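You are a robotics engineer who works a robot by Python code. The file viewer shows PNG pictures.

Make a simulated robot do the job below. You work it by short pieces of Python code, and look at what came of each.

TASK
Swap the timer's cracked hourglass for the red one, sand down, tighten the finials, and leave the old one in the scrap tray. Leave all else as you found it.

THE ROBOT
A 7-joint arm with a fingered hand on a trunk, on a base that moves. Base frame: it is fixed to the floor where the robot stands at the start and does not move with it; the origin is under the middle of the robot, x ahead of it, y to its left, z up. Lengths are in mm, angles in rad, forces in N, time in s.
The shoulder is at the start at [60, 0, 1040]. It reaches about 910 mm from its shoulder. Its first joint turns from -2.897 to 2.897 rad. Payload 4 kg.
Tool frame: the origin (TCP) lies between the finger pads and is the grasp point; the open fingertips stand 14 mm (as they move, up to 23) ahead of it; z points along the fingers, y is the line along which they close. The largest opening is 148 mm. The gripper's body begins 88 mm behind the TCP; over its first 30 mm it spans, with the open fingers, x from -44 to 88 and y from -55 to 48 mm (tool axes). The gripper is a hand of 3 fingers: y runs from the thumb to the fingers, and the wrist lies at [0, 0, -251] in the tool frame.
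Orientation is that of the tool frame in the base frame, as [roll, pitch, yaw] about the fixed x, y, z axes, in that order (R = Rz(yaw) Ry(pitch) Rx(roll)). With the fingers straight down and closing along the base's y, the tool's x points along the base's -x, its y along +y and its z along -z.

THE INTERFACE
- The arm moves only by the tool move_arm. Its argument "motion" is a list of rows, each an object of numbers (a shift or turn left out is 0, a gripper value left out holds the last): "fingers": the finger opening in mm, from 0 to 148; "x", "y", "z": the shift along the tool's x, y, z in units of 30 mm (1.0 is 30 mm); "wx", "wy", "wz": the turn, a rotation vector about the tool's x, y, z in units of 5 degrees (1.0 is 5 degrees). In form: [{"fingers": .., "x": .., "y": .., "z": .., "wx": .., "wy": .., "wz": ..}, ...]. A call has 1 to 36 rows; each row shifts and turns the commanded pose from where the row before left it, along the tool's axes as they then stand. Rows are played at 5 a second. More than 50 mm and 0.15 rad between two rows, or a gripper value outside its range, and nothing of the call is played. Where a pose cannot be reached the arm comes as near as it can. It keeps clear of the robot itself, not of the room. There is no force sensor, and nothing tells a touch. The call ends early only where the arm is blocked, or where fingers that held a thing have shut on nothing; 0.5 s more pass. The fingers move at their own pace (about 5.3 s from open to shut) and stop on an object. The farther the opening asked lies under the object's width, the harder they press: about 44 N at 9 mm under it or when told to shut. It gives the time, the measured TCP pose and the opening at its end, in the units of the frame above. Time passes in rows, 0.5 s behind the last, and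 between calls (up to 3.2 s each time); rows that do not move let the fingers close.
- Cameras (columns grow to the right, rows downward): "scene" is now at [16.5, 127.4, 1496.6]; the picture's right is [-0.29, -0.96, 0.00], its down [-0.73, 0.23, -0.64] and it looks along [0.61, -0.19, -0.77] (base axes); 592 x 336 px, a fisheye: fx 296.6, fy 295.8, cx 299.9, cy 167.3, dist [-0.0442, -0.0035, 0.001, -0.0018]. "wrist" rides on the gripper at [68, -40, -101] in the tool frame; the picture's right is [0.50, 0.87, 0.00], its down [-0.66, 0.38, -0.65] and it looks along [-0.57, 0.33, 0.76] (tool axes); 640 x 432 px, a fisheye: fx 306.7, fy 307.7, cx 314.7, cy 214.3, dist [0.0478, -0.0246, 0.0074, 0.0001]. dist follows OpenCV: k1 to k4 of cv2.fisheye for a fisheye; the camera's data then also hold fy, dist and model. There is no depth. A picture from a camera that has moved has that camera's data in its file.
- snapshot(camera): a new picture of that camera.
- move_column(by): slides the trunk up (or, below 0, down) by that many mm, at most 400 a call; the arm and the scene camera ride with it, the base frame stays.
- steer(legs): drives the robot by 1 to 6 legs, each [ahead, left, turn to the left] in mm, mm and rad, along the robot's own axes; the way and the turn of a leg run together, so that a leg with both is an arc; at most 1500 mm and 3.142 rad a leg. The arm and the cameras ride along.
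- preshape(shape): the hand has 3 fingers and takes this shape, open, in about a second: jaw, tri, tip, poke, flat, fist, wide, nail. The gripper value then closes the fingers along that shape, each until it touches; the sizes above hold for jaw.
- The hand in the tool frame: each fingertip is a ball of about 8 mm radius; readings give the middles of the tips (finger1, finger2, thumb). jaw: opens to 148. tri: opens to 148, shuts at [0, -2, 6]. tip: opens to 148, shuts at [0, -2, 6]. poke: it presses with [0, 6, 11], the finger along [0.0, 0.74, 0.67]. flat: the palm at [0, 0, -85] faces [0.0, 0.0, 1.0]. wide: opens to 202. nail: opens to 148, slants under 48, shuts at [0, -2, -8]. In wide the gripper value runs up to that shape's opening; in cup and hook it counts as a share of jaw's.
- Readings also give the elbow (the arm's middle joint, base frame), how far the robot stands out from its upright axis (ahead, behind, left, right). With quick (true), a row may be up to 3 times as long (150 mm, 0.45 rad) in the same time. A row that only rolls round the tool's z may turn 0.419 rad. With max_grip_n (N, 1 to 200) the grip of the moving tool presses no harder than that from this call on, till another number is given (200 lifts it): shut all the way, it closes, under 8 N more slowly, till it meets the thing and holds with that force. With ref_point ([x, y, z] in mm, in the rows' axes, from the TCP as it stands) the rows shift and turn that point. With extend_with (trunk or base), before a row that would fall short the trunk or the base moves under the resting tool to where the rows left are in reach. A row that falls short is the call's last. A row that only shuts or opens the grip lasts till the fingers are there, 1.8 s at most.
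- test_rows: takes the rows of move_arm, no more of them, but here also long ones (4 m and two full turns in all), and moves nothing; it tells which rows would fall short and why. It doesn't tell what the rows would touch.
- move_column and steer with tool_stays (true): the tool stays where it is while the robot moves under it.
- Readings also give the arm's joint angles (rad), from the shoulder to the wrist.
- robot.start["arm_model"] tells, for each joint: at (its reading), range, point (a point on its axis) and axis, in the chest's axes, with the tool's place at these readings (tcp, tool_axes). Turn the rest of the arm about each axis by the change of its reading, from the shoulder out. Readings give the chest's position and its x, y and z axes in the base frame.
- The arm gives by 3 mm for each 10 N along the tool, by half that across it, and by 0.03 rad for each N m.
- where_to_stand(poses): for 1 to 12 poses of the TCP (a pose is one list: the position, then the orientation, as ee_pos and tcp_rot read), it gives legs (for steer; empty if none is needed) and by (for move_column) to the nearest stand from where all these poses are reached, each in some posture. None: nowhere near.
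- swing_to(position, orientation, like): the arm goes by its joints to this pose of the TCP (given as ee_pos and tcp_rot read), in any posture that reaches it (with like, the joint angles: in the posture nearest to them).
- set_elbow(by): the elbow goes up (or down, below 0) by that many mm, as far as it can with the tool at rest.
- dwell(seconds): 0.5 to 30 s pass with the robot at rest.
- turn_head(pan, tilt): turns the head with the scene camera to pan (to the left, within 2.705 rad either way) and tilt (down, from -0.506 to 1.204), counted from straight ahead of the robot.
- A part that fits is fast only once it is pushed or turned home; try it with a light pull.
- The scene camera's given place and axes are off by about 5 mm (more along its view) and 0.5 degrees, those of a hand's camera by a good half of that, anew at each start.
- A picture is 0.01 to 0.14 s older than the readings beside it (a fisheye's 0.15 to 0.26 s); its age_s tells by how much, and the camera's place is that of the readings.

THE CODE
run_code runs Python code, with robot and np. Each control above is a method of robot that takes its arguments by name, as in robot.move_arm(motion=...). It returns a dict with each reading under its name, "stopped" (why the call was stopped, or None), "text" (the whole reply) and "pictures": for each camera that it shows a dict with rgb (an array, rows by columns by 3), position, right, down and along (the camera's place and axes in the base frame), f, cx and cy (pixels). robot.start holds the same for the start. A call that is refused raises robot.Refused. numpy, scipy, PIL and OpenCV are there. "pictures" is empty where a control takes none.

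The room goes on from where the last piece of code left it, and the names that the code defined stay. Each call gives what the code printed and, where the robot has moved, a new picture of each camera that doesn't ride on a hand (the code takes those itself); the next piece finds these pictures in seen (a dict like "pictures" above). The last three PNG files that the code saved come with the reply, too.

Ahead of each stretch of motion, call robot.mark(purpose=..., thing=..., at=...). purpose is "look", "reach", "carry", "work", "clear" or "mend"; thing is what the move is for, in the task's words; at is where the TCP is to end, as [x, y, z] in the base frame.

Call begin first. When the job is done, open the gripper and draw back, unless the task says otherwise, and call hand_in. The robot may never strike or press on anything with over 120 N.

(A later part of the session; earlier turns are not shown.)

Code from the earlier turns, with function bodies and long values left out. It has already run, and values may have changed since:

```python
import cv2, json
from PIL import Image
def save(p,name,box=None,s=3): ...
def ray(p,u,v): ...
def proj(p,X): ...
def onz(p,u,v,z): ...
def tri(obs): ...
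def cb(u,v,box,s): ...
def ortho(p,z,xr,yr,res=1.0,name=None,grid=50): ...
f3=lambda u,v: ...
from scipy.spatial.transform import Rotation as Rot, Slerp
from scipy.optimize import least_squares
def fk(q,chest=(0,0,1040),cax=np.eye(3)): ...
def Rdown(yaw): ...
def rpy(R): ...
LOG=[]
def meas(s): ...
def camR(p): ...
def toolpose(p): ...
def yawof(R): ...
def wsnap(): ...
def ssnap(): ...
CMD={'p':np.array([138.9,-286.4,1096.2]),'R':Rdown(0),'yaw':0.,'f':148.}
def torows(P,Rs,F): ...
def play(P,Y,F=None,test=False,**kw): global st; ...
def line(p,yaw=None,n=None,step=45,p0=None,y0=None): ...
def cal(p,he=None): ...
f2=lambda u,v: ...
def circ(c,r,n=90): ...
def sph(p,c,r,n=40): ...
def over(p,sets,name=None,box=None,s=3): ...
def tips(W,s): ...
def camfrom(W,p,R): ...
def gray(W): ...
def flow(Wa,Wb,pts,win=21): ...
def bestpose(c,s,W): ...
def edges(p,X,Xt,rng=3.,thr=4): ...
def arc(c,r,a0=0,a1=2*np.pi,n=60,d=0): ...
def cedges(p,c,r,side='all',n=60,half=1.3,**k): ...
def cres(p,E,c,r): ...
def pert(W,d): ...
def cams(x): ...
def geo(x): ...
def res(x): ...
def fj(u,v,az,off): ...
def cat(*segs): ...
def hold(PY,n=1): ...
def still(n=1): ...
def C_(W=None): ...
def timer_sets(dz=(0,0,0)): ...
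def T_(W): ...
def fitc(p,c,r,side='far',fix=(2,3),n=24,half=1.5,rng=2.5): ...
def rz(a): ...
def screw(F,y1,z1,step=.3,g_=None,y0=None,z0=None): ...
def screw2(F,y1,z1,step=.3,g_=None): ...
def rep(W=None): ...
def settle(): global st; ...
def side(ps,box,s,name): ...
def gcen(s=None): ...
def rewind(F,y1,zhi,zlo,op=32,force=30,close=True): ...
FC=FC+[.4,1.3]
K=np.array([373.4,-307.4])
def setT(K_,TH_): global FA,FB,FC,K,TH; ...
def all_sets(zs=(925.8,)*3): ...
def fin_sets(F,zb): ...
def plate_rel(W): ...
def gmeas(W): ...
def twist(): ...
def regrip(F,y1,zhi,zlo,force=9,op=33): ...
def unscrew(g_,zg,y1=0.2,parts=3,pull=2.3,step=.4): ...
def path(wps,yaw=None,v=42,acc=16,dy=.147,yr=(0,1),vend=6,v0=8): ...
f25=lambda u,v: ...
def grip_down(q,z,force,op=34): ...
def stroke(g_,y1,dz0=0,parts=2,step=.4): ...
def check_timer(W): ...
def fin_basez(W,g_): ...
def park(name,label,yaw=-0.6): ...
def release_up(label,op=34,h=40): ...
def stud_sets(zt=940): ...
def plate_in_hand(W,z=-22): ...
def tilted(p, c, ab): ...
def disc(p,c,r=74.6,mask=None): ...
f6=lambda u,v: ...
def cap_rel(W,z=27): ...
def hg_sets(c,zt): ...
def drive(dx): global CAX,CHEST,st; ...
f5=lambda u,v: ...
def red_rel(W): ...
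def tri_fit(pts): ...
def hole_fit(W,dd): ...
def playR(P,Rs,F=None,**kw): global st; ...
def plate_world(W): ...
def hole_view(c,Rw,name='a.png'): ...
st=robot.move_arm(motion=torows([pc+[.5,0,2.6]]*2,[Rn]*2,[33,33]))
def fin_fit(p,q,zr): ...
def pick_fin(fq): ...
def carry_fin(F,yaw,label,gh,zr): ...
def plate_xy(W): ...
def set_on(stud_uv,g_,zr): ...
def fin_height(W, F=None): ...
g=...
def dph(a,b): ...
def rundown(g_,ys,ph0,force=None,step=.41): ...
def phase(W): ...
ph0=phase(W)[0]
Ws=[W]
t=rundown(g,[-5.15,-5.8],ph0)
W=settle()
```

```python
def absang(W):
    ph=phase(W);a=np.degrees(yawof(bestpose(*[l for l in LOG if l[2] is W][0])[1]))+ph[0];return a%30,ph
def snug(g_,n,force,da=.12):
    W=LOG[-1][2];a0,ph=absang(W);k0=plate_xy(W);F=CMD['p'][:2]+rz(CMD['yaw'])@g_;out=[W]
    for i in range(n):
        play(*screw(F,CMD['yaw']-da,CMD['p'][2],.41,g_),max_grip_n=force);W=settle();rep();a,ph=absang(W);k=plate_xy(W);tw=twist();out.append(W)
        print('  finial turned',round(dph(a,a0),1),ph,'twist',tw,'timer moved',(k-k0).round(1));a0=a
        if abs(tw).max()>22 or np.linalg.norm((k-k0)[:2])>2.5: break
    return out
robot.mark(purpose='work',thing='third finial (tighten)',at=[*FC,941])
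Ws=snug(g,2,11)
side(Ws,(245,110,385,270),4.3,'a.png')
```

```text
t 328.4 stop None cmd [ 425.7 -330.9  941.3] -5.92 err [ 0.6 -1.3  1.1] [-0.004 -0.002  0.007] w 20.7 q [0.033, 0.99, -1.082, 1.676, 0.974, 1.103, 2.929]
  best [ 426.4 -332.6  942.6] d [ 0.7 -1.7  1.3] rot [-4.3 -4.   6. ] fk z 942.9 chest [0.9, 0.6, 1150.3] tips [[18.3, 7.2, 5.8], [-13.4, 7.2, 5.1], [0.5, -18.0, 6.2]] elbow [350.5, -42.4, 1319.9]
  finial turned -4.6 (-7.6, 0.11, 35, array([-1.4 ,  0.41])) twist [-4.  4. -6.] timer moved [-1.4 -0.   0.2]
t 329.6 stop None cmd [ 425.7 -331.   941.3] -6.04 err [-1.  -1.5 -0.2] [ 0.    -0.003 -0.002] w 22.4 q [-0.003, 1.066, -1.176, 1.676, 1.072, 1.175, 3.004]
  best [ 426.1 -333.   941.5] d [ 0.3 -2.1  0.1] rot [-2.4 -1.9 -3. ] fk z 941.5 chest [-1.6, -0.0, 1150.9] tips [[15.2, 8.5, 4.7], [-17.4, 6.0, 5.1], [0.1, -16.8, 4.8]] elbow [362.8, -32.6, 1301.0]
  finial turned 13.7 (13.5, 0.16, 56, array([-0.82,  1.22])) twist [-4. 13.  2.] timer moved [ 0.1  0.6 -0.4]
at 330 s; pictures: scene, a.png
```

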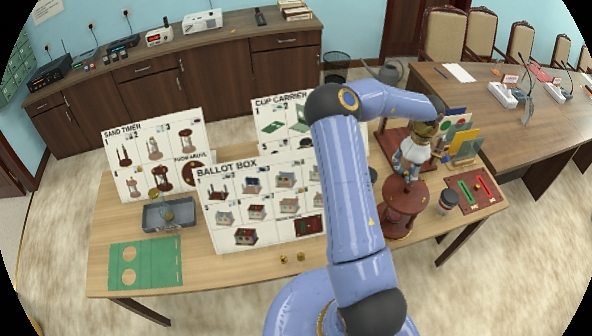

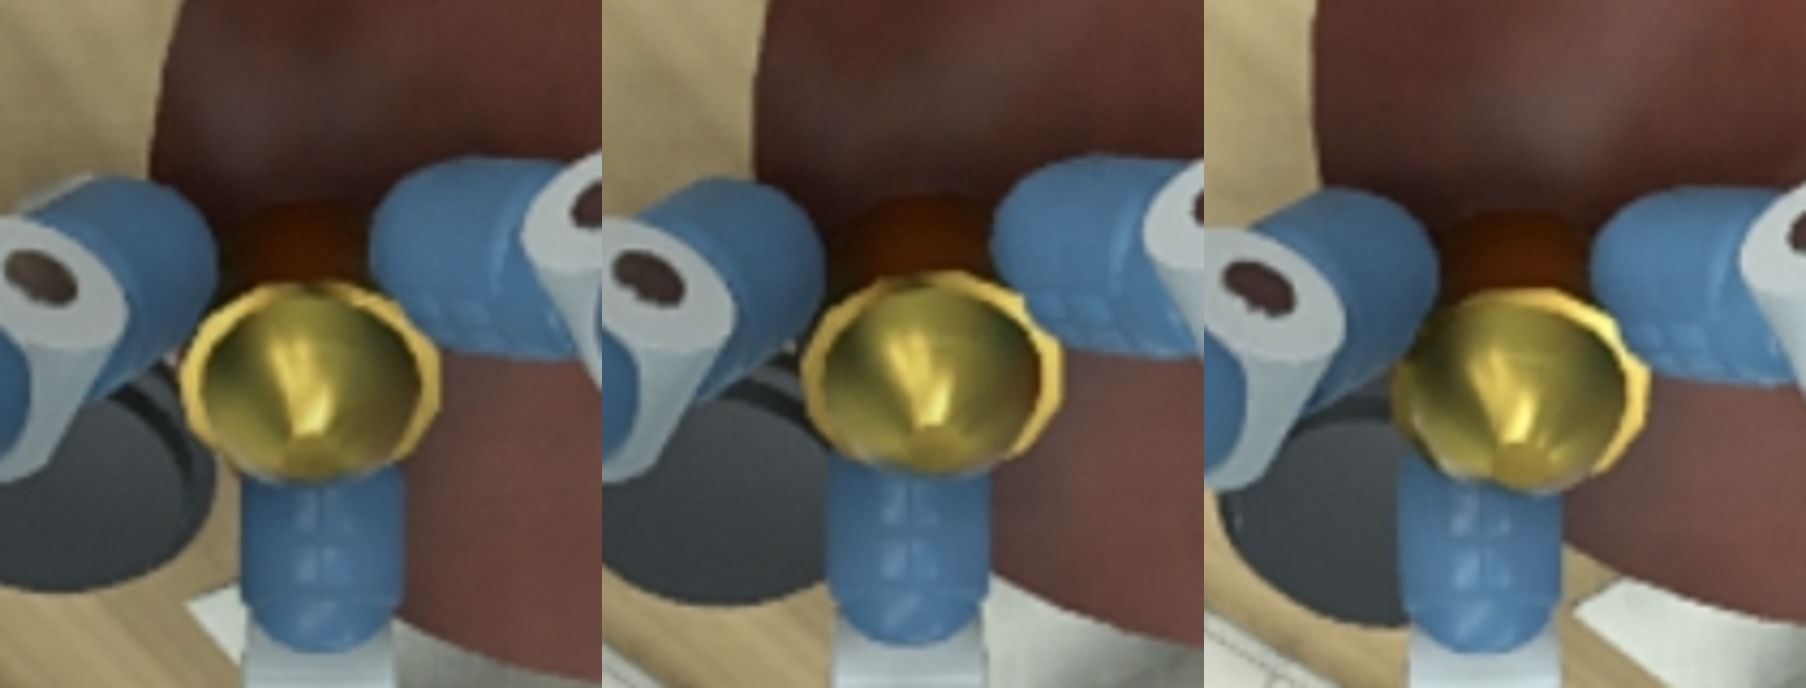

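```python
import inspect
Ws=[l[2] for l in LOG[-8:]]
for c,s,W in LOG[-8:]:
    print(round(c['yaw'],2),c['p'].round(1),s['fingertips'],s.get('time'),absang(W))
ims=[Image.fromarray(W['rgb']).crop((235,130,395,290)).resize((480,480),Image.BICUBIC) for W in Ws[-6:]]
M=Image.new('RGB',(1440,960))
for i,im in enumerate(ims): M.paste(im,(480*(i%3),480*(i//3)))
M.save('m.png'); save(wsnap(),'w.png',s=2)
print(st['text'])
```

```text
-4.4 [ 425.1 -330.3  941.6] [[15.3, 9.0, 4.7], [-14.6, 8.7, 4.7], [-0.3, -18.3, 5.9]] None (np.float64(23.41422983091033), (5.9, 0.2, 71, array([-2.03,  0.2 ])))
-5.15 [ 425.6 -330.5  941.5] [[15.3, 9.0, 4.7], [-14.6, 8.7, 4.7], [-0.3, -18.3, 5.9]] None (np.float64(10.440021669222844), (6.1, 0.16, 82, array([-1.53,  0.12])))
-5.8 [ 425.7 -330.8  941.3] [[17.1, 6.9, 5.0], [-13.3, 11.1, 4.6], [-0.2, -18.7, 5.6]] None (np.float64(18.739481167192086), (-8.7, 0.16, 86, array([-1.76,  0.62])))
-5.8 [ 425.7 -330.8  941.3] [[17.1, 6.9, 5.0], [-13.8, 10.0, 4.9], [-0.2, -18.7, 5.6]] None (np.float64(18.104700714856005), (-9.5, 0.15, 88, array([-1.35,  0.42])))
-5.92 [ 425.7 -330.9  941.3] [[18.3, 7.2, 5.8], [-14.1, 8.9, 6.0], [-0.2, -18.7, 5.6]] None (np.float64(9.931492512429251), (-11.2, 0.16, 41, array([-2.88,  1.52])))
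-5.92 [ 425.7 -330.9  941.3] [[18.3, 7.2, 5.8], [-13.4, 7.2, 5.1], [0.5, -18.0, 6.2]] None (np.float64(13.551101612370308), (-7.6, 0.11, 35, array([-1.4 ,  0.41])))
-6.04 [ 425.7 -331.   941.3] [[14.7, 9.7, 4.9], [-17.4, 6.0, 5.1], [0.1, -16.8, 4.8]] None (np.float64(28.462694384178988), (14.7, 0.11, 67, array([-1.2 ,  1.36])))
-6.04 [ 425.7 -331.   941.3] [[15.2, 8.5, 4.7], [-17.4, 6.0, 5.1], [0.1, -16.8, 4.8]] None (np.float64(27.259290983197985), (13.5, 0.16, 56, array([-0.82,  1.22])))
clock: 330.1
ee_pos: [425.9, -334.0, 941.4]
tcp_rot: [-3.139, 0.003, -2.902]
width: 22.3
shape: jaw
fingertips: [[15.2, 8.5, 4.7], [-17.4, 6.0, 5.1], [0.1, -16.8, 4.8]]
joint angles: [-0.005, 1.068, -1.178, 1.674, 1.07, 1.175, 3.007]
elbow: [362.8, -32.6, 1301.0]
trunk travel left (down, up): [-585.0, 5.0]
robot x, y, heading: [-0.1, -1.7, 0.0]
stands out: [478.0, 285.0, 318.0, 411.0]
chest position: [-1.6, -0.0, 1150.9]
chest axes: [[1.0, 0.0008, -0.0003], [-0.0008, 1.0, 0.0005], [0.0003, -0.0005, 1.0]]
head pan, tilt: [-0.298, 0.873]
at 330 s; pictures: m.png, w.png
```

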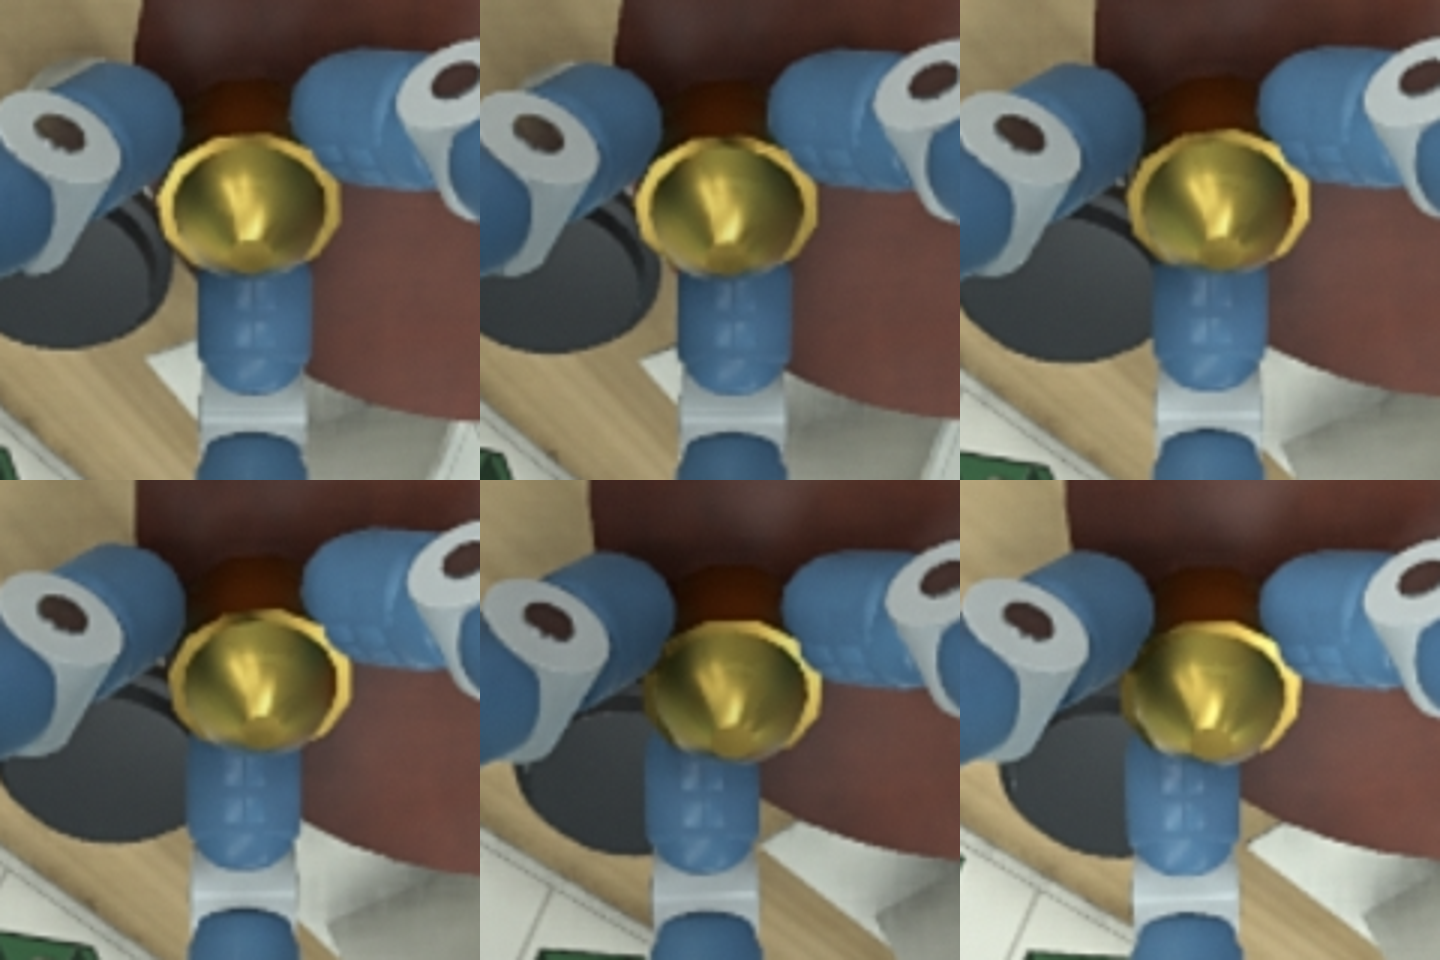

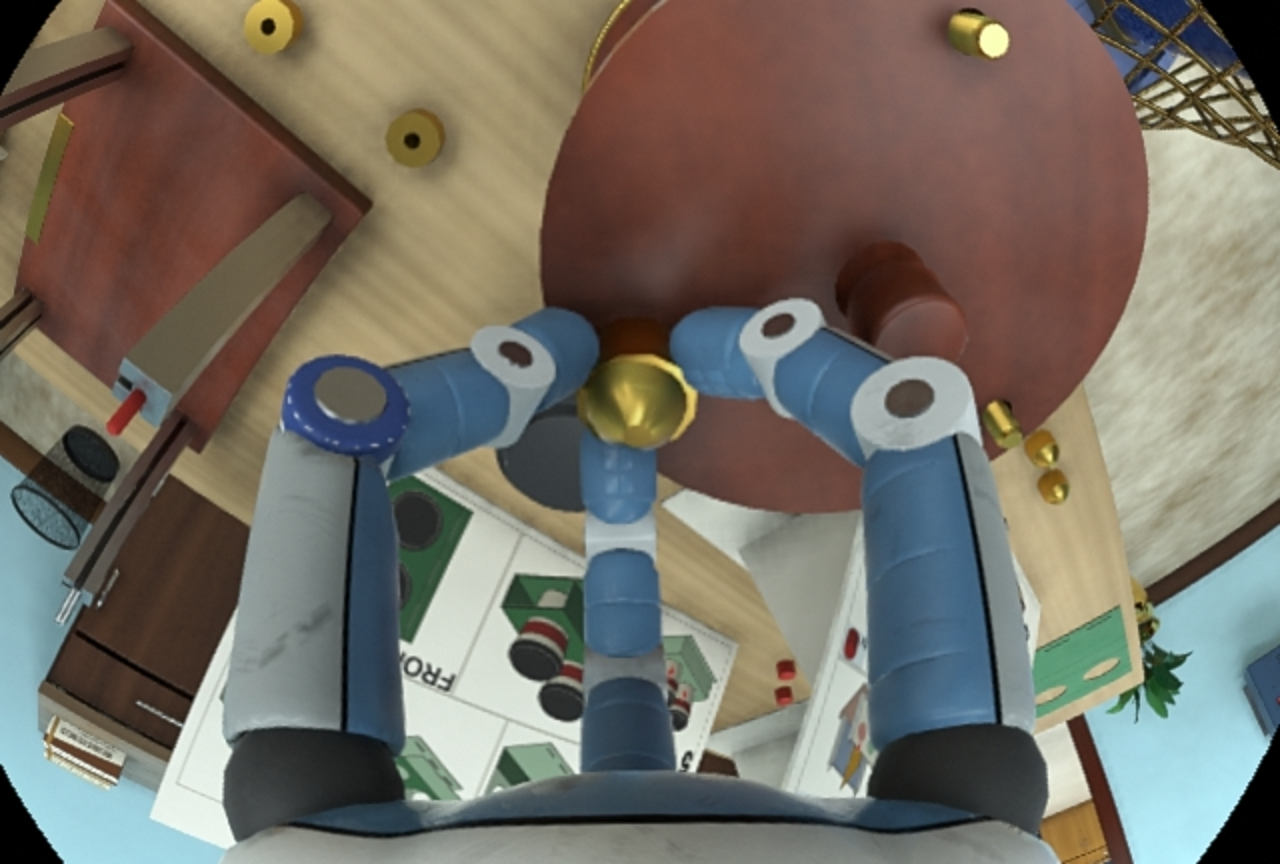

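```python
Fc=np.array([425.6,-331.0])
robot.mark(purpose='work',thing='third finial',at=[*Fc,941.5])
def regrip2(F,y1,zhi,zlo,force=9,op=33,op0=29):
    y0=CMD['yaw'];sg=np.sign(y1-y0)
    P=[CMD['p'],np.r_[F,zhi]];Y=[y0,y0]
    a=screw(F,y1-sg*.14,zhi,.41,np.zeros(2),y0=Y[-1],z0=zhi)
    P+=a[0]+[np.r_[F,zlo]]*3;Y+=a[1]+[y1]*3
    play(P,Y,[op0]+[op]*(len(P)-3)+[0,0],max_grip_n=force)
    W=settle();rep();return gmeas(W)
g=regrip2(Fc,0.6,949,941.6,10,op0=30)
W=LOG[-1][2];print(g,twist(),absang(W));fin_height(W,FC);check_timer(W)
save(W,'w.png',(215,110,415,290),5)
```

```text
t 336.4 stop None cmd [ 425.6 -331.   941.6] 0.6 err [-0.  -1.4 -0.6] [-0.003 -0.004 -0.004] w 19.2 q [0.883, 0.672, 0.199, 1.681, -0.169, 0.803, -2.773]
  best [ 425.6 -331.6  941.9] d [-0.  -0.6  0.3] rot [-0.9 -3.1 -5.9] fk z 942.3 chest [-0.9, -0.0, 1149.0] tips [[14.5, 8.9, 6.5], [-14.3, 9.3, 6.5], [-0.5, -18.1, 5.7]] elbow [215.8, -177.7, 1391.2]
  g [-0.39  0.04] img [-0.01  0.26] tips [ 0.04 -0.69] w 19.4
[-0.392  0.038] [ 3. -5. -2.] (np.float64(29.94087105331625), (-4.1, 0.19, 77, array([-1.04, -0.92])))
  plate [ 372.5  -307.86  925.24] finial foot over plate -0.21 (16, 0.43)
  plate (array([ 372.505, -307.888,  925.248,   74.6  ]), 93, 0.12)
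at 337 s; pictures: scene, w.png
```

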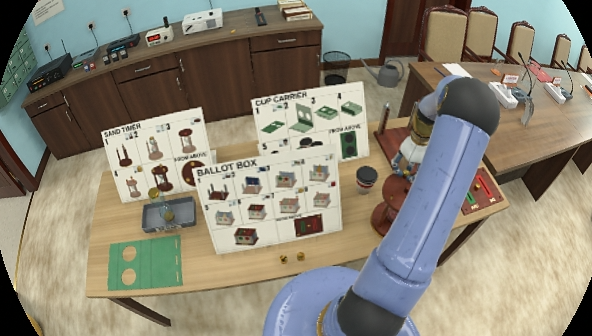

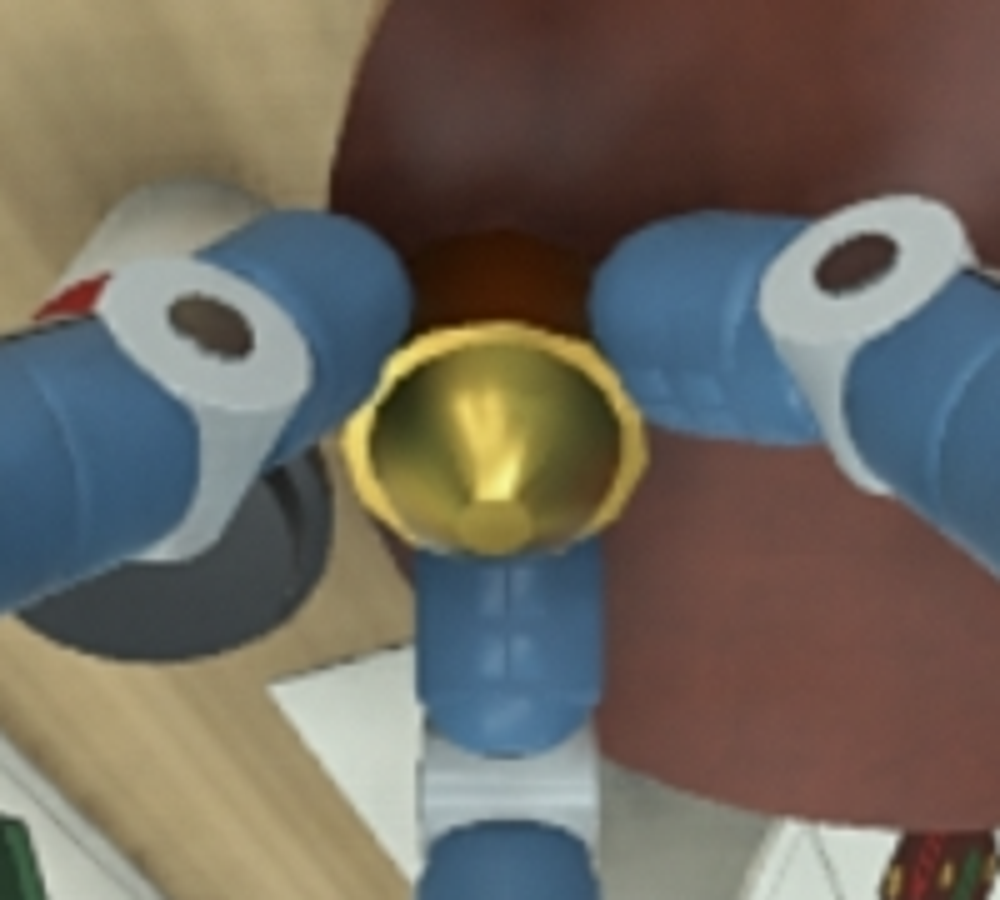

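```python
out=snug(g,3,10,da=.12)
def mont(Ws,name='m.png'):
    ims=[Image.fromarray(W['rgb']).crop((235,130,395,290)).resize((480,480),Image.BICUBIC) for W in Ws[-6:]]
    M=Image.new('RGB',(1440,480*((len(ims)+2)//3)))
    for i,im in enumerate(ims): M.paste(im,(480*(i%3),480*(i//3)))
    M.save(name)
mont(out)
```

```text
t 337.6 stop None cmd [ 425.6 -331.   941.6] 0.48 err [ 1.5 -0.1  0.1] [-0.005 -0.004 -0.004] w 19.8 q [0.86, 0.67, 0.171, 1.681, -0.147, 0.798, -2.67]
  best [ 426.3 -331.7  942.5] d [ 0.7 -0.7  0.9] rot [-5.4 -5.6 -2.5] fk z 942.9 chest [-0.8, 0.2, 1149.0] tips [[16.0, 9.0, 5.8], [-14.4, 9.5, 5.7], [-0.5, -18.1, 5.7]] elbow [219.1, -179.1, 1393.5]
  finial turned -2.0 (0.6, 0.15, 71, array([-1.66, -0.95])) twist [ 1. -3. -4.] timer moved [ 0.3 -0.9  0.7]
t 338.6 stop None cmd [ 425.6 -331.1  941.6] 0.36 err [0.4 0.2 0.3] [-0.001 -0.005  0.004] w 19.5 q [0.845, 0.667, 0.147, 1.682, -0.122, 0.798, -2.576]
  best [ 426.  -331.3  942.3] d [ 0.3 -0.2  0.7] rot [-1.9 -5.5  3.3] fk z 942.5 chest [-0.7, 0.1, 1149.0] tips [[16.1, 7.1, 6.2], [-14.7, 8.2, 5.5], [-0.5, -18.1, 5.7]] elbow [219.0, -174.0, 1389.9]
  finial turned -4.8 (2.3, 0.16, 72, array([-1.83, -1.32])) twist [-4. -0. -3.] timer moved [-0.1 -0.7  0.4]
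t 339.8 stop None cmd [ 425.6 -331.1  941.6] 0.24 err [ 1.  -1.9  0.2] [-0.004  0.001  0.004] w 19.4 q [0.82, 0.668, 0.117, 1.676, -0.103, 0.801, -2.47]
  best [ 426.8 -332.2  942.6] d [ 1.1 -1.1  1. ] rot [-2.7 -0.3  2.6] fk z 943.2 chest [-0.7, -0.1, 1149.0] tips [[17.1, 8.2, 5.9], [-16.1, 4.1, 4.9], [0.5, -16.5, 5.7]] elbow [226.2, -169.7, 1390.9]
  finial turned -2.3 (6.9, 0.18, 64, array([-2.2 ,  0.33])) twist [-6. 20. -2.] timer moved [ 0.  -0.3  0.7]
at 340 s; pictures: scene, m.png
```

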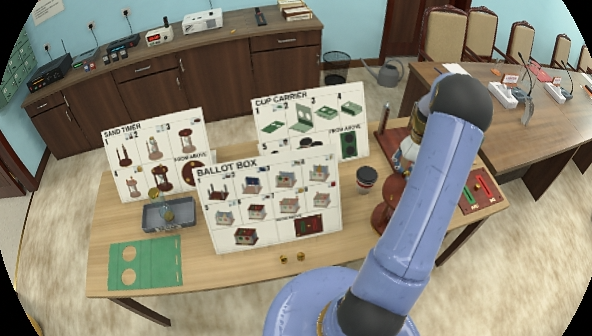

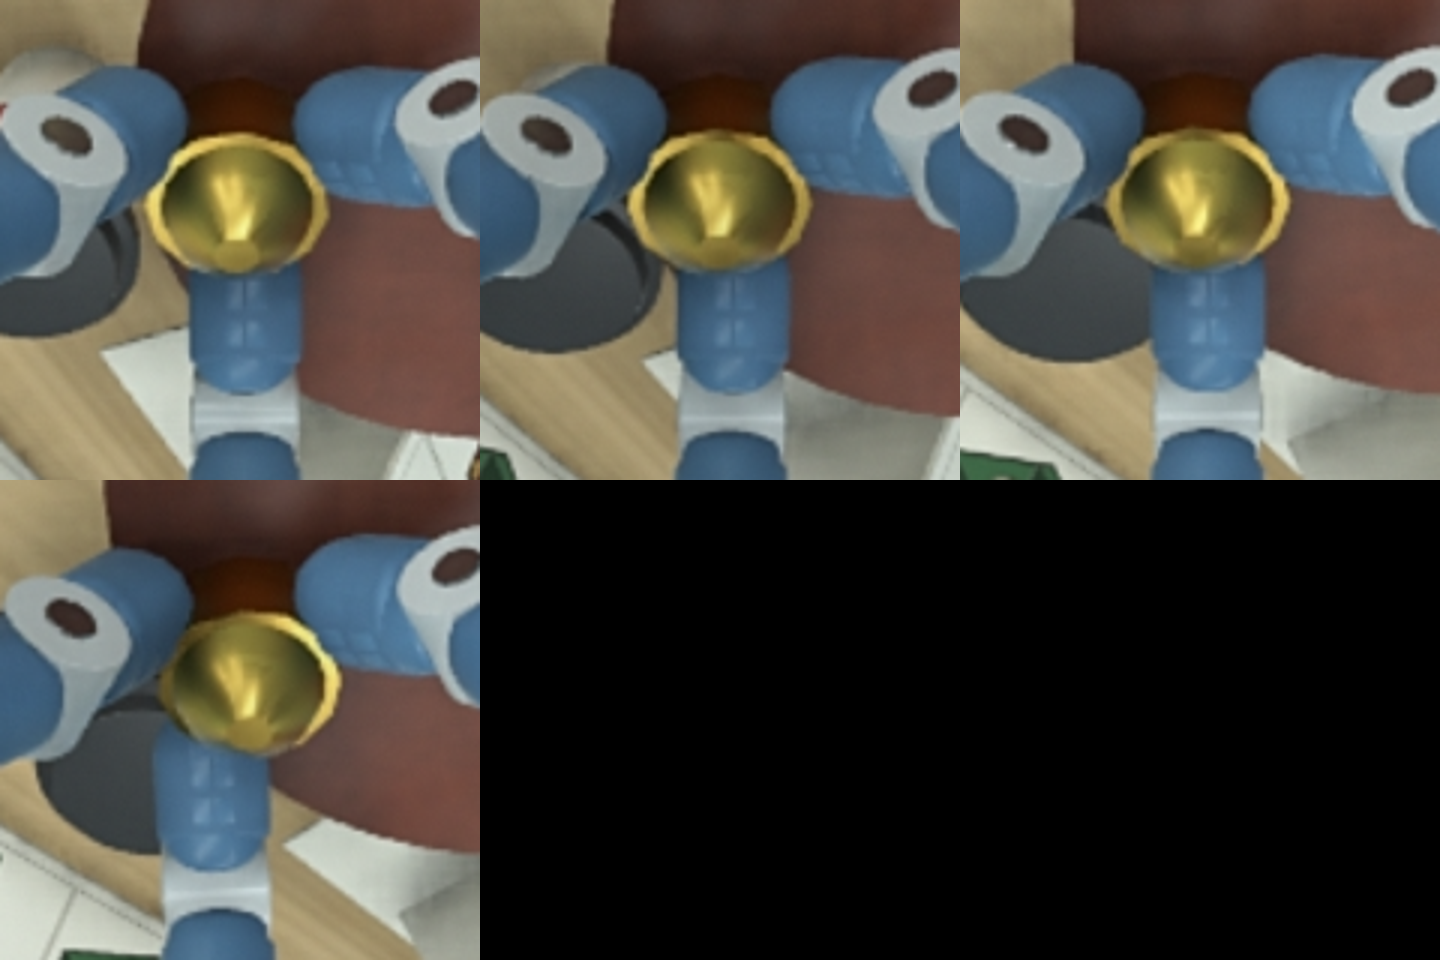

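```python
def rect(W,c=None,zr=.3,R=19,N=380):
    l=[l for l in LOG if l[2] is W][0];p,Rm=bestpose(*l);y=yawof(Rm);c=phase(W)[3] if c is None else c
    a=np.linspace(-R,R,N);X,Y=np.meshgrid(a,-a);Q=np.c_[X.ravel(),Y.ravel()]@rz(-y).T+c
    uv=proj(T_(W),np.c_[Q,np.full(len(Q),zr)]).reshape(N,N,2).astype(np.float32)
    return cv2.remap(W['rgb'],uv[...,0],uv[...,1],cv2.INTER_CUBIC)
def montR(Ws,name='m.png',nc=4):
    N=380;M=np.zeros((N*((len(Ws)+nc-1)//nc),N*nc,3),np.uint8)
    for i,W in enumerate(Ws):
        im=rect(W).copy();a,ph=absang(W)
        for k in range(12):
            t=np.radians(a+30*k);d=np.array([np.cos(t),-np.sin(t)])
            cv2.line(im,tuple((N/2+d*135).astype(int)),tuple((N/2+d*155).astype(int)),(0,255,0),1)
        cv2.putText(im,'%.1f'%a,(5,20),0,.7,(255,255,255),2)
        M[N*(i//nc):N*(i//nc+1),N*(i%nc):N*(i%nc+1)]=im
    Image.fromarray(M).save(name)
idx=[-13,-11,-9,-7,-5,-3,-1]
print([round(LOG[i][0]['yaw'],2) for i in idx])
montR([LOG[i][2] for i in idx])
```

```text
[np.float64(-5.8), np.float64(-5.92), np.float64(-6.04), 0.6, np.float64(0.48), np.float64(0.36), np.float64(0.24)]
at 340 s; pictures: m.png
```

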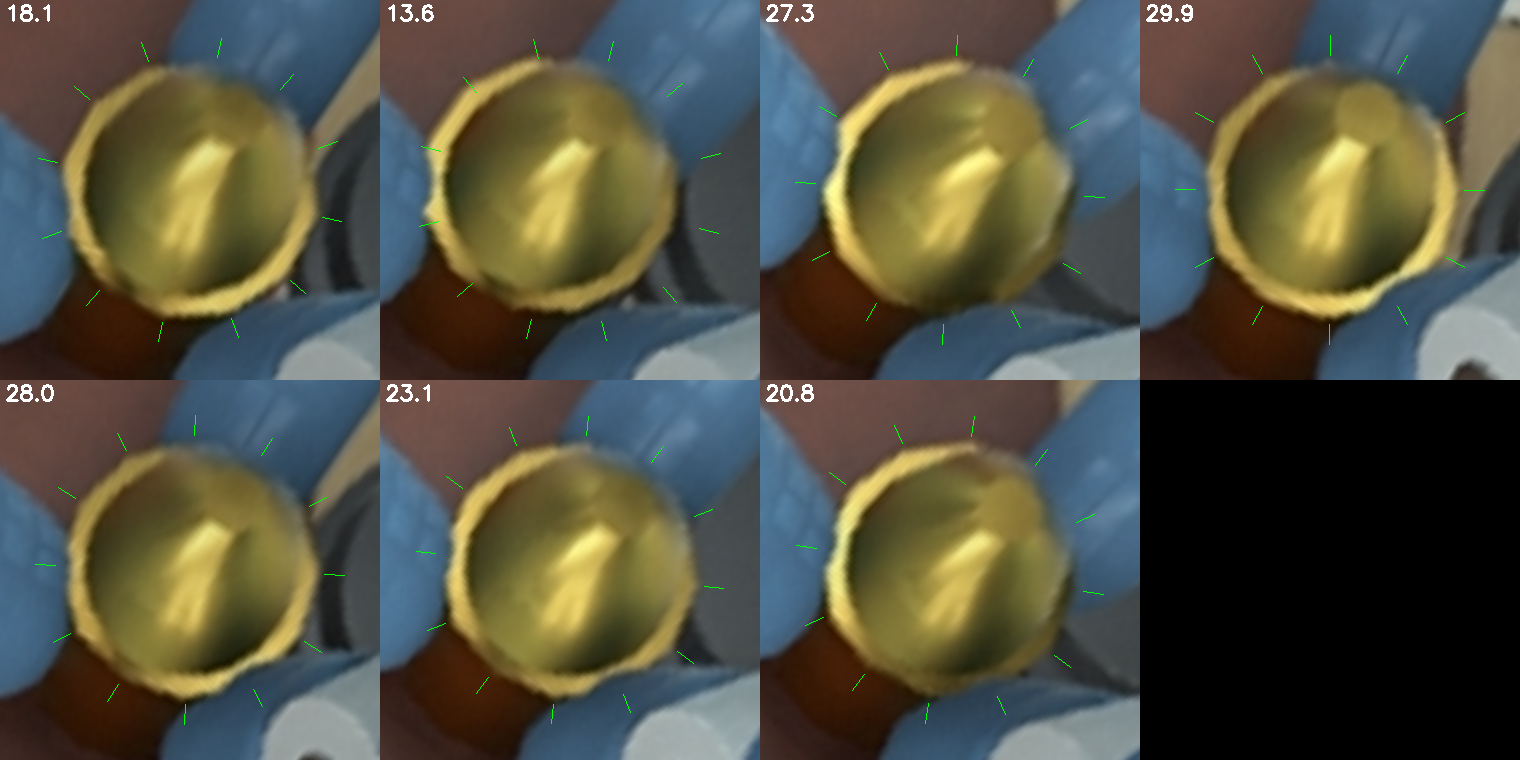

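```python
play([CMD['p']],[CMD['yaw']],31);W=settle();rep();print(absang(W),twist());fin_height(W,FC)
montR([LOG[i][2] for i in (-9,-5,-3,-1)]);save(W,'w.png',(215,110,415,290),5)
```

```text
t 341.6 stop None cmd [ 425.6 -331.1  941.6] 0.24 err [ 0.4  0.2 -0.2] [-0.002  0.002 -0.001] w 31.4 q [0.819, 0.668, 0.115, 1.676, -0.101, 0.803, -2.468]
  best [ 426.  -331.1  942.3] d [ 0.3 -0.   0.7] rot [-1.1  0.9 -1. ] fk z 942.6 chest [-1.0, 0.2, 1149.0] tips [[20.8, 10.2, 5.5], [-22.0, 7.2, 4.5], [-0.5, -23.1, 4.8]] elbow [226.2, -169.7, 1390.9]
(np.float64(20.196412137100044), (6.5, 0.16, 79, array([-1.4 , -1.56]))) [-4. 12. -1.]
  plate [ 372.71 -308.2   925.53] finial foot over plate 0.37 (30, 0.7)
at 342 s; pictures: scene, m.png, w.png
```

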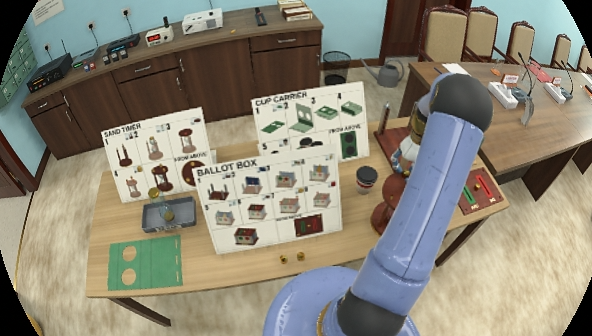

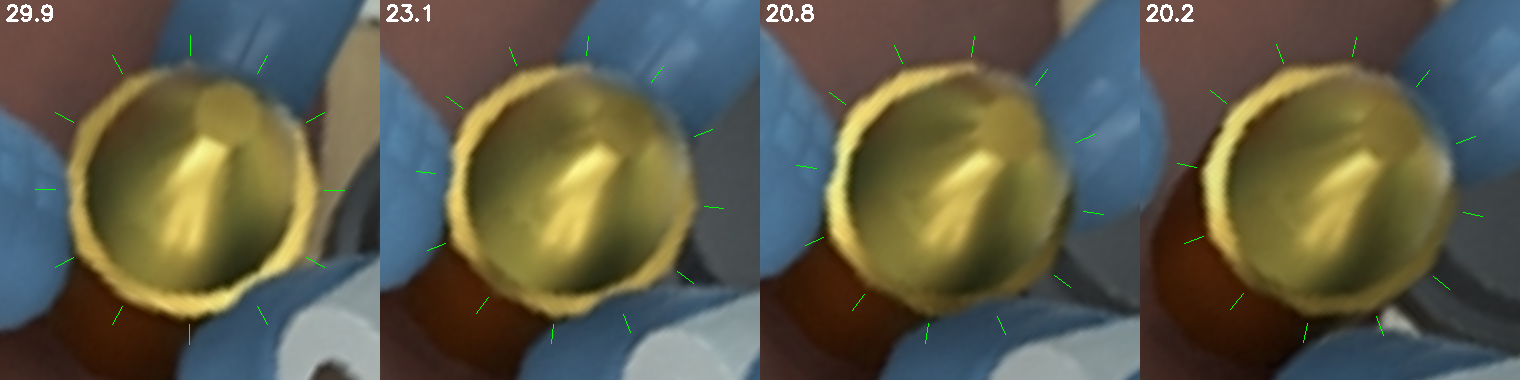

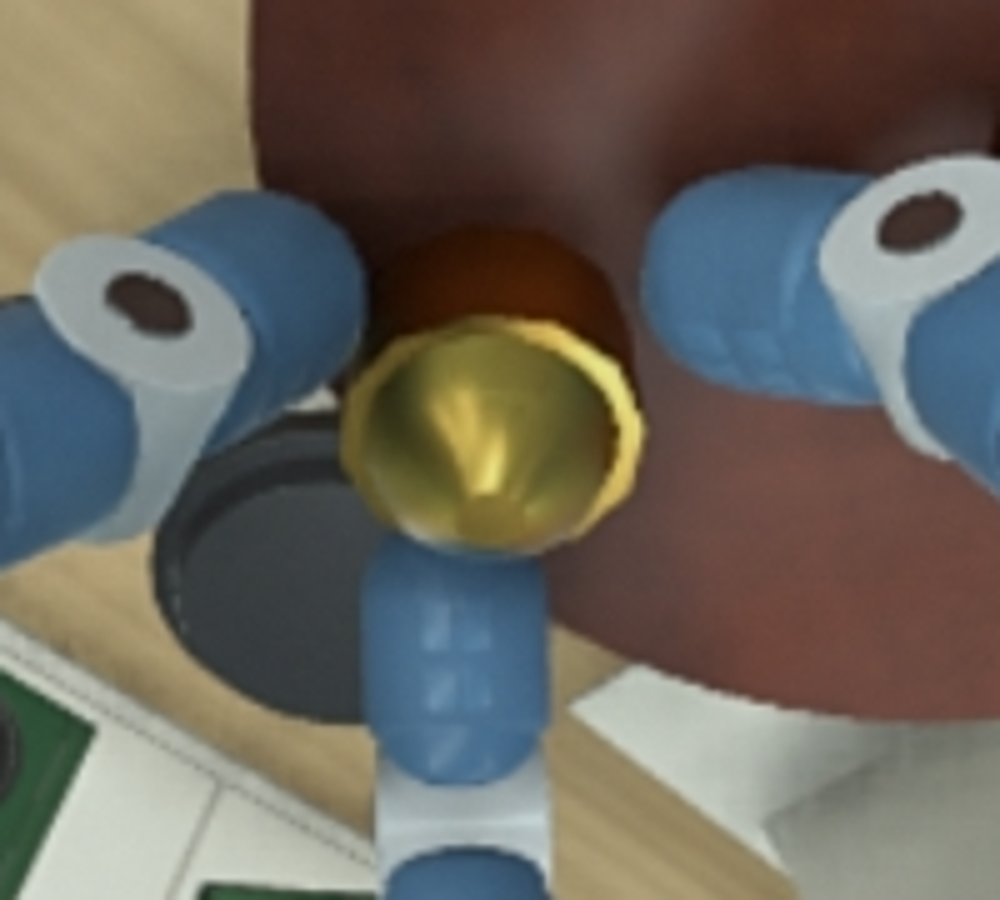

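```python
import io,contextlib
for i,(c,s,W) in enumerate(LOG):
    if 935<c['p'][2]<952 and s['width']<26:
        try:
            a,ph=absang(W)
        except Exception as e: a,ph=np.nan,(0,0,0,0)
        p,R=bestpose(c,s,W)
        print(i,s['clock'],c['p'].round(1),round(c['yaw'],2),'w',s['width'],[t[:2] for t in s['fingertips']],'abs %.1f'%a,ph[:3],'rz %.1f'%(1000*Rot.from_matrix(R@c['R'].T).as_rotvec()[2]))
```

```text
9.4], [-15.9, 9.3], [0.5, -16.6]] abs 10.6 (-14.4, 0.14, 89) rz 3.6
51 97.3 [ 325.6 -340.8  942.1] -5.85 w 21.5 [[15.7, 9.4], [-15.9, 9.3], [0.5, -16.6]] abs 11.0 (-14.0, 0.15, 89) rz 3.7
52 101.0 [ 325.6 -340.8  943.6] 0.55 w 21.2 [[17.0, 8.1], [-15.0, 9.4], [0.7, -18.4]] abs 21.1 (-10.7, 0.14, 87) rz 5.5
53 107.0 [ 325.6 -340.8  943.6] -5.85 w 19.8 [[16.2, 10.4], [-15.0, 9.4], [0.2, -19.2]] abs 20.6 (-4.3, 0.14, 92) rz 0.7
54 107.5 [ 325.6 -340.8  943.6] -5.85 w 19.7 [[16.2, 10.4], [-14.9, 8.1], [0.2, -19.2]] abs 20.5 (-4.3, 0.15, 90) rz 0.3
55 111.2 [ 325.5 -340.7  945.1] 0.55 w 20.1 [[14.9, 10.7], [-14.9, 8.1], [0.2, -17.7]] abs 24.6 (-7.1, 0.17, 88) rz 2.8
56 117.2 [ 325.6 -340.8  945.1] -5.85 w 19.7 [[16.3, 11.0], [-14.9, 9.1], [0.2, -17.7]] abs 25.6 (0.6, 0.16, 86) rz 2.4
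57 117.7 [ 325.6 -340.8  945.1] -5.85 w 19.1 [[16.3, 9.2], [-14.9, 9.1], [-0.6, -19.7]] abs 25.1 (0.1, 0.16, 80) rz 3.1
58 120.4 [ 325.7 -342.6  947.1] -1.5 w 18.4 [[16.2, 8.8], [-14.8, 8.1], [0.2, -18.0]] abs 4.6 (0.2, 0.19, 80) rz 5.6
59 122.0 [ 325.5 -340.7  949.2] 0.55 w 18.8 [[16.2, 8.8], [-15.0, 8.1], [0.2, -18.0]] abs 3.2 (1.3, 0.11, 71) rz 6.6
60 122.5 [ 325.5 -340.7  949.2] 0.55 w 18.5 [[16.2, 8.8], [-14.8, 7.6], [-0.1, -18.3]] abs 2.4 (0.8, 0.14, 84) rz 1.1
67 135.4 [ 425.2 -332.7  940.8] -5.78 w 20.9 [[14.9, 8.4], [-16.6, 8.9], [1.2, -16.6]] abs 5.3 (6.1, 0.19, 75) rz 5.9
68 135.9 [ 425.2 -332.7  940.8] -5.78 w 20.9 [[14.9, 8.4], [-16.6, 8.9], [1.2, -16.6]] abs 5.5 (6.3, 0.16, 73) rz 6.0
69 138.0 [ 424.2 -331.7  941.6] -2.59 w 20.8 [[15.5, 9.0], [-14.9, 9.0], [-0.2, -15.5]] abs 8.0 (6.1, 0.16, 74) rz 5.6
70 139.9 [ 425.2 -332.7  942.3] 0.6 w 20.7 [[15.5, 9.0], [-14.9, 9.0], [0.2, -17.8]] abs 9.8 (4.9, 0.21, 74) rz 8.3
71 146.1 [ 425.2 -332.7  942.1] -5.78 w 21.4 [[14.4, 8.6], [-15.7, 9.0], [0.1, -18.8]] abs 10.8 (11.6, 0.15, 87) rz 6.0
72 146.6 [ 425.2 -332.7  942.1] -5.78 w 21.4 [[14.4, 8.6], [-15.7, 9.0], [0.1, -18.8]] abs 11.0 (11.8, 0.15, 90) rz 6.1
73 150.3 [ 425.2 -332.7  943.6] 0.6 w 22.4 [[15.1, 8.5], [-15.1, 8.7], [0.0, -18.0]] abs 14.8 (10.0, 0.12, 94) rz 7.1
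74 156.4 [ 425.2 -332.7  943.6] -5.78 w 21.8 [[16.0, 9.9], [-16.1, 9.5], [0.0, -18.6]] abs 14.0 (14.9, 0.16, 97) rz 4.1
75 156.9 [ 425.2 -332.7  943.6] -5.78 w 21.8 [[16.0, 9.9], [-16.1, 9.5], [0.0, -18.6]] abs 13.6 (14.5, 0.16, 90) rz 4.1
76 160.6 [ 425.2 -332.6  945.1] 0.6 w 20.8 [[16.0, 9.9], [-14.7, 9.3], [-0.2, -17.8]] abs 15.6 (10.7, 0.13, 81) rz 8.3
77 166.5 [ 425.2 -332.7  945.1] -5.78 w 20.2 [[15.1, 7.9], [-16.4, 9.4], [-0.1, -19.2]] abs 16.5 (-12.7, 0.14, 95) rz 6.6
78 167.0 [ 425.2 -332.7  945.1] -5.78 w 20.2 [[15.1, 7.9], [-16.4, 9.4], [0.4, -17.4]] abs 15.7 (-13.5, 0.15, 98) rz 6.6
79 169.6 [ 425.  -332.5  947.1] -1.5 w 19.9 [[15.2, 8.5], [-16.4, 9.4], [0.4, -17.4]] abs 18.7 (14.3, 0.15, 74) rz 5.9
80 171.3 [ 425.2 -332.7  949.2] 0.6 w 20.4 [[16.3, 7.0], [-14.2, 10.3], [0.4, -17.4]] abs 25.3 (-9.4, 0.15, 85) rz 6.3
81 171.8 [ 425.2 -332.7  949.2] 0.6 w 21.7 [[14.6, 8.1], [-16.3, 9.3], [0.4, -17.4]] abs 22.5 (-12.0, 0.16, 94) rz 2.1
88 184.6 [ 373.3 -307.2  947.3] 0.09 w 17.8 [[12.4, 8.8], [-14.1, 8.1], [0.1, -17.1]] abs 19.5 (14.1, 0.17, 31) rz 3.8
89 185.1 [ 373.3 -307.2  947.3] 0.09 w 17.8 [[12.4, 8.8], [-14.1, 8.1], [0.1, -17.1]] abs 17.7 (12.3, 0.06, 33) rz 3.9
96 192.5 [ 373.2 -307.6  942.5] 0.09 w 18.2 [[12.7, 7.6], [-12.6, 7.9], [-0.2, -16.2]] abs 6.6 (1.3, 0.15, 24) rz 3.2
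97 193.0 [ 373.2 -307.6  942.5] 0.09 w 18.2 [[12.7, 7.6], [-12.6, 7.9], [-0.2, -16.2]] abs 6.4 (1.1, 0.08, 25) rz 3.3
98 194.3 [ 373.2 -307.6  950. ] 0.09 w 18.2 [[13.4, 7.8], [-13.5, 7.1], [-0.2, -16.2]] abs 23.0 (-12.3, 0.16, 23) rz 2.6
99 194.8 [ 373.2 -307.6  950. ] 0.09 w 18.2 [[13.4, 7.8], [-13.5, 7.1], [-0.2, -16.2]] abs 22.7 (-12.7, 0.13, 25) rz 3.8
153 271.2 [ 372.3 -308.   949.4] 0.05 w 16.2 [[14.8, 8.3], [-13.9, 8.3], [0.0, -16.0]] abs 2.6 (-0.1, 0.21, 24) rz -0.1
154 273.2 [ 372.3 -308.   939.6] 0.05 w 16.3 [[14.8, 8.3], [-13.9, 8.3], [0.4, -14.4]] abs 2.3 (-0.5, 0.24, 28) rz 1.0
163 287.6 [ 426.8 -330.5  945.3] 0.6 w 21.6 [[16.5, 9.2], [-15.6, 8.7], [0.2, -17.9]] abs 20.5 (-13.5, 0.17, 89) rz -6.2
164 288.1 [ 426.8 -330.5  945.3] 0.6 w 21.5 [[16.5, 9.2], [-15.6, 8.7], [0.2, -17.9]] abs 20.6 (-13.4, 0.15, 93) rz -6.4
165 290.0 [ 424.6 -330.9  944.5] -2.59 w 21.0 [[16.4, 9.5], [-15.6, 8.7], [0.2, -17.9]] abs 20.4 (-11.1, 0.19, 85) rz -1.5
166 292.2 [ 426.8 -330.6  943.7] -5.78 w 21.4 [[15.8, 9.6], [-15.6, 8.7], [-0.2, -18.3]] abs 13.8 (-14.5, 0.15, 86) rz -9.3
167 292.7 [ 426.8 -330.6  943.7] -5.78 w 21.5 [[15.8, 9.6], [-15.6, 8.7], [-0.2, -18.3]] abs 15.4 (-12.9, 0.14, 93) rz -9.0
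168 298.7 [ 425.7 -330.8  945. ] 0.6 w 20.2 [[14.6, 8.6], [-16.0, 8.6], [-0.3, -18.1]] abs 14.0 (9.8, 0.18, 95) rz -3.7
169 299.2 [ 425.7 -330.8  945. ] 0.6 w 20.1 [[14.9, 9.0], [-16.0, 8.6], [-0.3, -18.1]] abs 14.0 (9.8, 0.16, 97) rz -2.8
170 302.9 [ 425.7 -330.8  943.5] -5.78 w 20.4 [[14.5, 8.3], [-14.4, 8.7], [-0.3, -18.1]] abs 12.8 (14.1, 0.15, 95) rz -2.8
171 308.9 [ 425.7 -330.8  943.6] 0.6 w 18.9 [[14.5, 8.3], [-15.1, 8.6], [-0.3, -18.1]] abs 12.0 (8.0, 0.15, 93) rz -6.5
172 309.4 [ 425.7 -330.8  943.6] 0.6 w 20.4 [[14.5, 8.3], [-15.1, 8.6], [-0.3, -18.1]] abs 10.8 (6.8, 0.18, 95) rz -7.3
173 313.1 [ 425.7 -330.8  942.1] -5.78 w 20.3 [[14.5, 8.6], [-14.5, 8.9], [-0.3, -18.1]] abs 6.3 (8.1, 0.14, 98) rz -10.8
174 319.9 [ 425.7 -330.8  942.6] 0.6 w 20.6 [[16.1, 9.2], [-15.8, 9.0], [-0.3, -18.1]] abs 6.0 (2.0, 0.16, 78) rz -6.2
175 320.4 [ 425.7 -330.8  942.6] 0.6 w 20.6 [[15.1, 8.9], [-15.8, 9.0], [-0.3, -18.1]] abs 7.0 (3.0, 0.12, 79) rz -6.2
176 322.9 [ 424.6 -330.5  941.8] -3.4 w 20.9 [[16.5, 8.7], [-14.8, 8.0], [-0.1, -17.5]] abs 23.1 (8.3, 0.15, 76) rz -7.5
177 323.4 [ 424.6 -330.5  941.8] -3.4 w 21.4 [[16.6, 8.4], [-14.8, 8.0], [0.1, -18.2]] abs 22.5 (7.7, 0.15, 76) rz -6.4
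178 324.1 [ 424.7 -330.4  941.7] -3.7 w 21.0 [[16.6, 8.4], [-14.5, 9.2], [0.8, -16.4]] abs 6.0 (8.2, 0.18, 76) rz -4.0
179 325.0 [ 425.1 -330.3  941.6] -4.4 w 20.6 [[16.6, 8.5], [-14.6, 8.7], [-0.3, -18.3]] abs 24.6 (7.1, 0.19, 72) rz -7.7
180 325.5 [ 425.1 -330.3  941.6] -4.4 w 21.6 [[15.3, 9.0], [-14.6, 8.7], [-0.3, -18.3]] abs 23.4 (5.9, 0.2, 71) rz -6.7
181 326.3 [ 425.6 -330.5  941.5] -5.15 w 22.3 [[15.3, 9.0], [-14.6, 8.7], [-0.3, -18.3]] abs 10.4 (6.1, 0.16, 82) rz -10.2
182 327.2 [ 425.7 -330.8  941.3] -5.8 w 20.9 [[17.1, 6.9], [-13.3, 11.1], [-0.2, -18.7]] abs 18.7 (-8.7, 0.16, 86) rz -4.3
183 327.7 [ 425.7 -330.8  941.3] -5.8 w 22.1 [[17.1, 6.9], [-13.8, 10.0], [-0.2, -18.7]] abs 18.1 (-9.5, 0.15, 88) rz -1.4
184 328.4 [ 425.7 -330.9  941.3] -5.92 w 20.7 [[18.3, 7.2], [-14.1, 8.9], [-0.2, -18.7]] abs 9.9 (-11.2, 0.16, 41) rz 5.6
185 328.9 [ 425.7 -330.9  941.3] -5.92 w 20.7 [[18.3, 7.2], [-13.4, 7.2], [0.5, -18.0]] abs 13.6 (-7.6, 0.11, 35) rz 6.0
186 329.6 [ 425.7 -331.   941.3] -6.04 w 22.4 [[14.7, 9.7], [-17.4, 6.0], [0.1, -16.8]] abs 28.5 (14.7, 0.11, 67) rz -3.0
187 330.1 [ 425.7 -331.   941.3] -6.04 w 22.3 [[15.2, 8.5], [-17.4, 6.0], [0.1, -16.8]] abs 27.3 (13.5, 0.16, 56) rz -3.0
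188 336.4 [ 425.6 -331.   941.6] 0.6 w 19.2 [[14.5, 8.9], [-14.3, 9.3], [-0.5, -18.1]] abs 29.8 (-4.2, 0.18, 78) rz -5.9
189 336.9 [ 425.6 -331.   941.6] 0.6 w 19.4 [[14.5, 8.9], [-14.3, 9.3], [-0.5, -18.1]] abs 29.9 (-4.1, 0.19, 77) rz -5.9
190 337.6 [ 425.6 -331.   941.6] 0.48 w 19.8 [[16.0, 9.0], [-14.4, 9.5], [-0.5, -18.1]] abs 28.2 (0.9, 0.19, 79) rz -3.7
191 338.1 [ 425.6 -331.   941.6] 0.48 w 19.2 [[16.0, 9.0], [-14.4, 9.5], [-0.5, -18.1]] abs 28.0 (0.6, 0.15, 71) rz -2.5
192 338.6 [ 425.6 -331.1  941.6] 0.36 w 19.5 [[16.1, 7.1], [-14.4, 9.5], [-0.5, -18.1]] abs 22.7 (1.9, 0.15, 74) rz 2.5
193 339.1 [ 425.6 -331.1  941.6] 0.36 w 19.5 [[16.1, 7.1], [-14.7, 8.2], [-0.5, -18.1]] abs 23.1 (2.3, 0.16, 72) rz 3.3
194 339.8 [ 425.6 -331.1  941.6] 0.24 w 19.4 [[15.7, 7.6], [-17.1, 3.0], [0.5, -16.5]] abs 20.9 (7.0, 0.16, 70) rz 3.0
195 340.3 [ 425.6 -331.1  941.6] 0.24 w 19.4 [[17.1, 8.2], [-16.1, 4.1], [0.5, -16.5]] abs 20.8 (6.9, 0.18, 64) rz 2.6
at 342 s; pictures: none, as the robot has not moved
```

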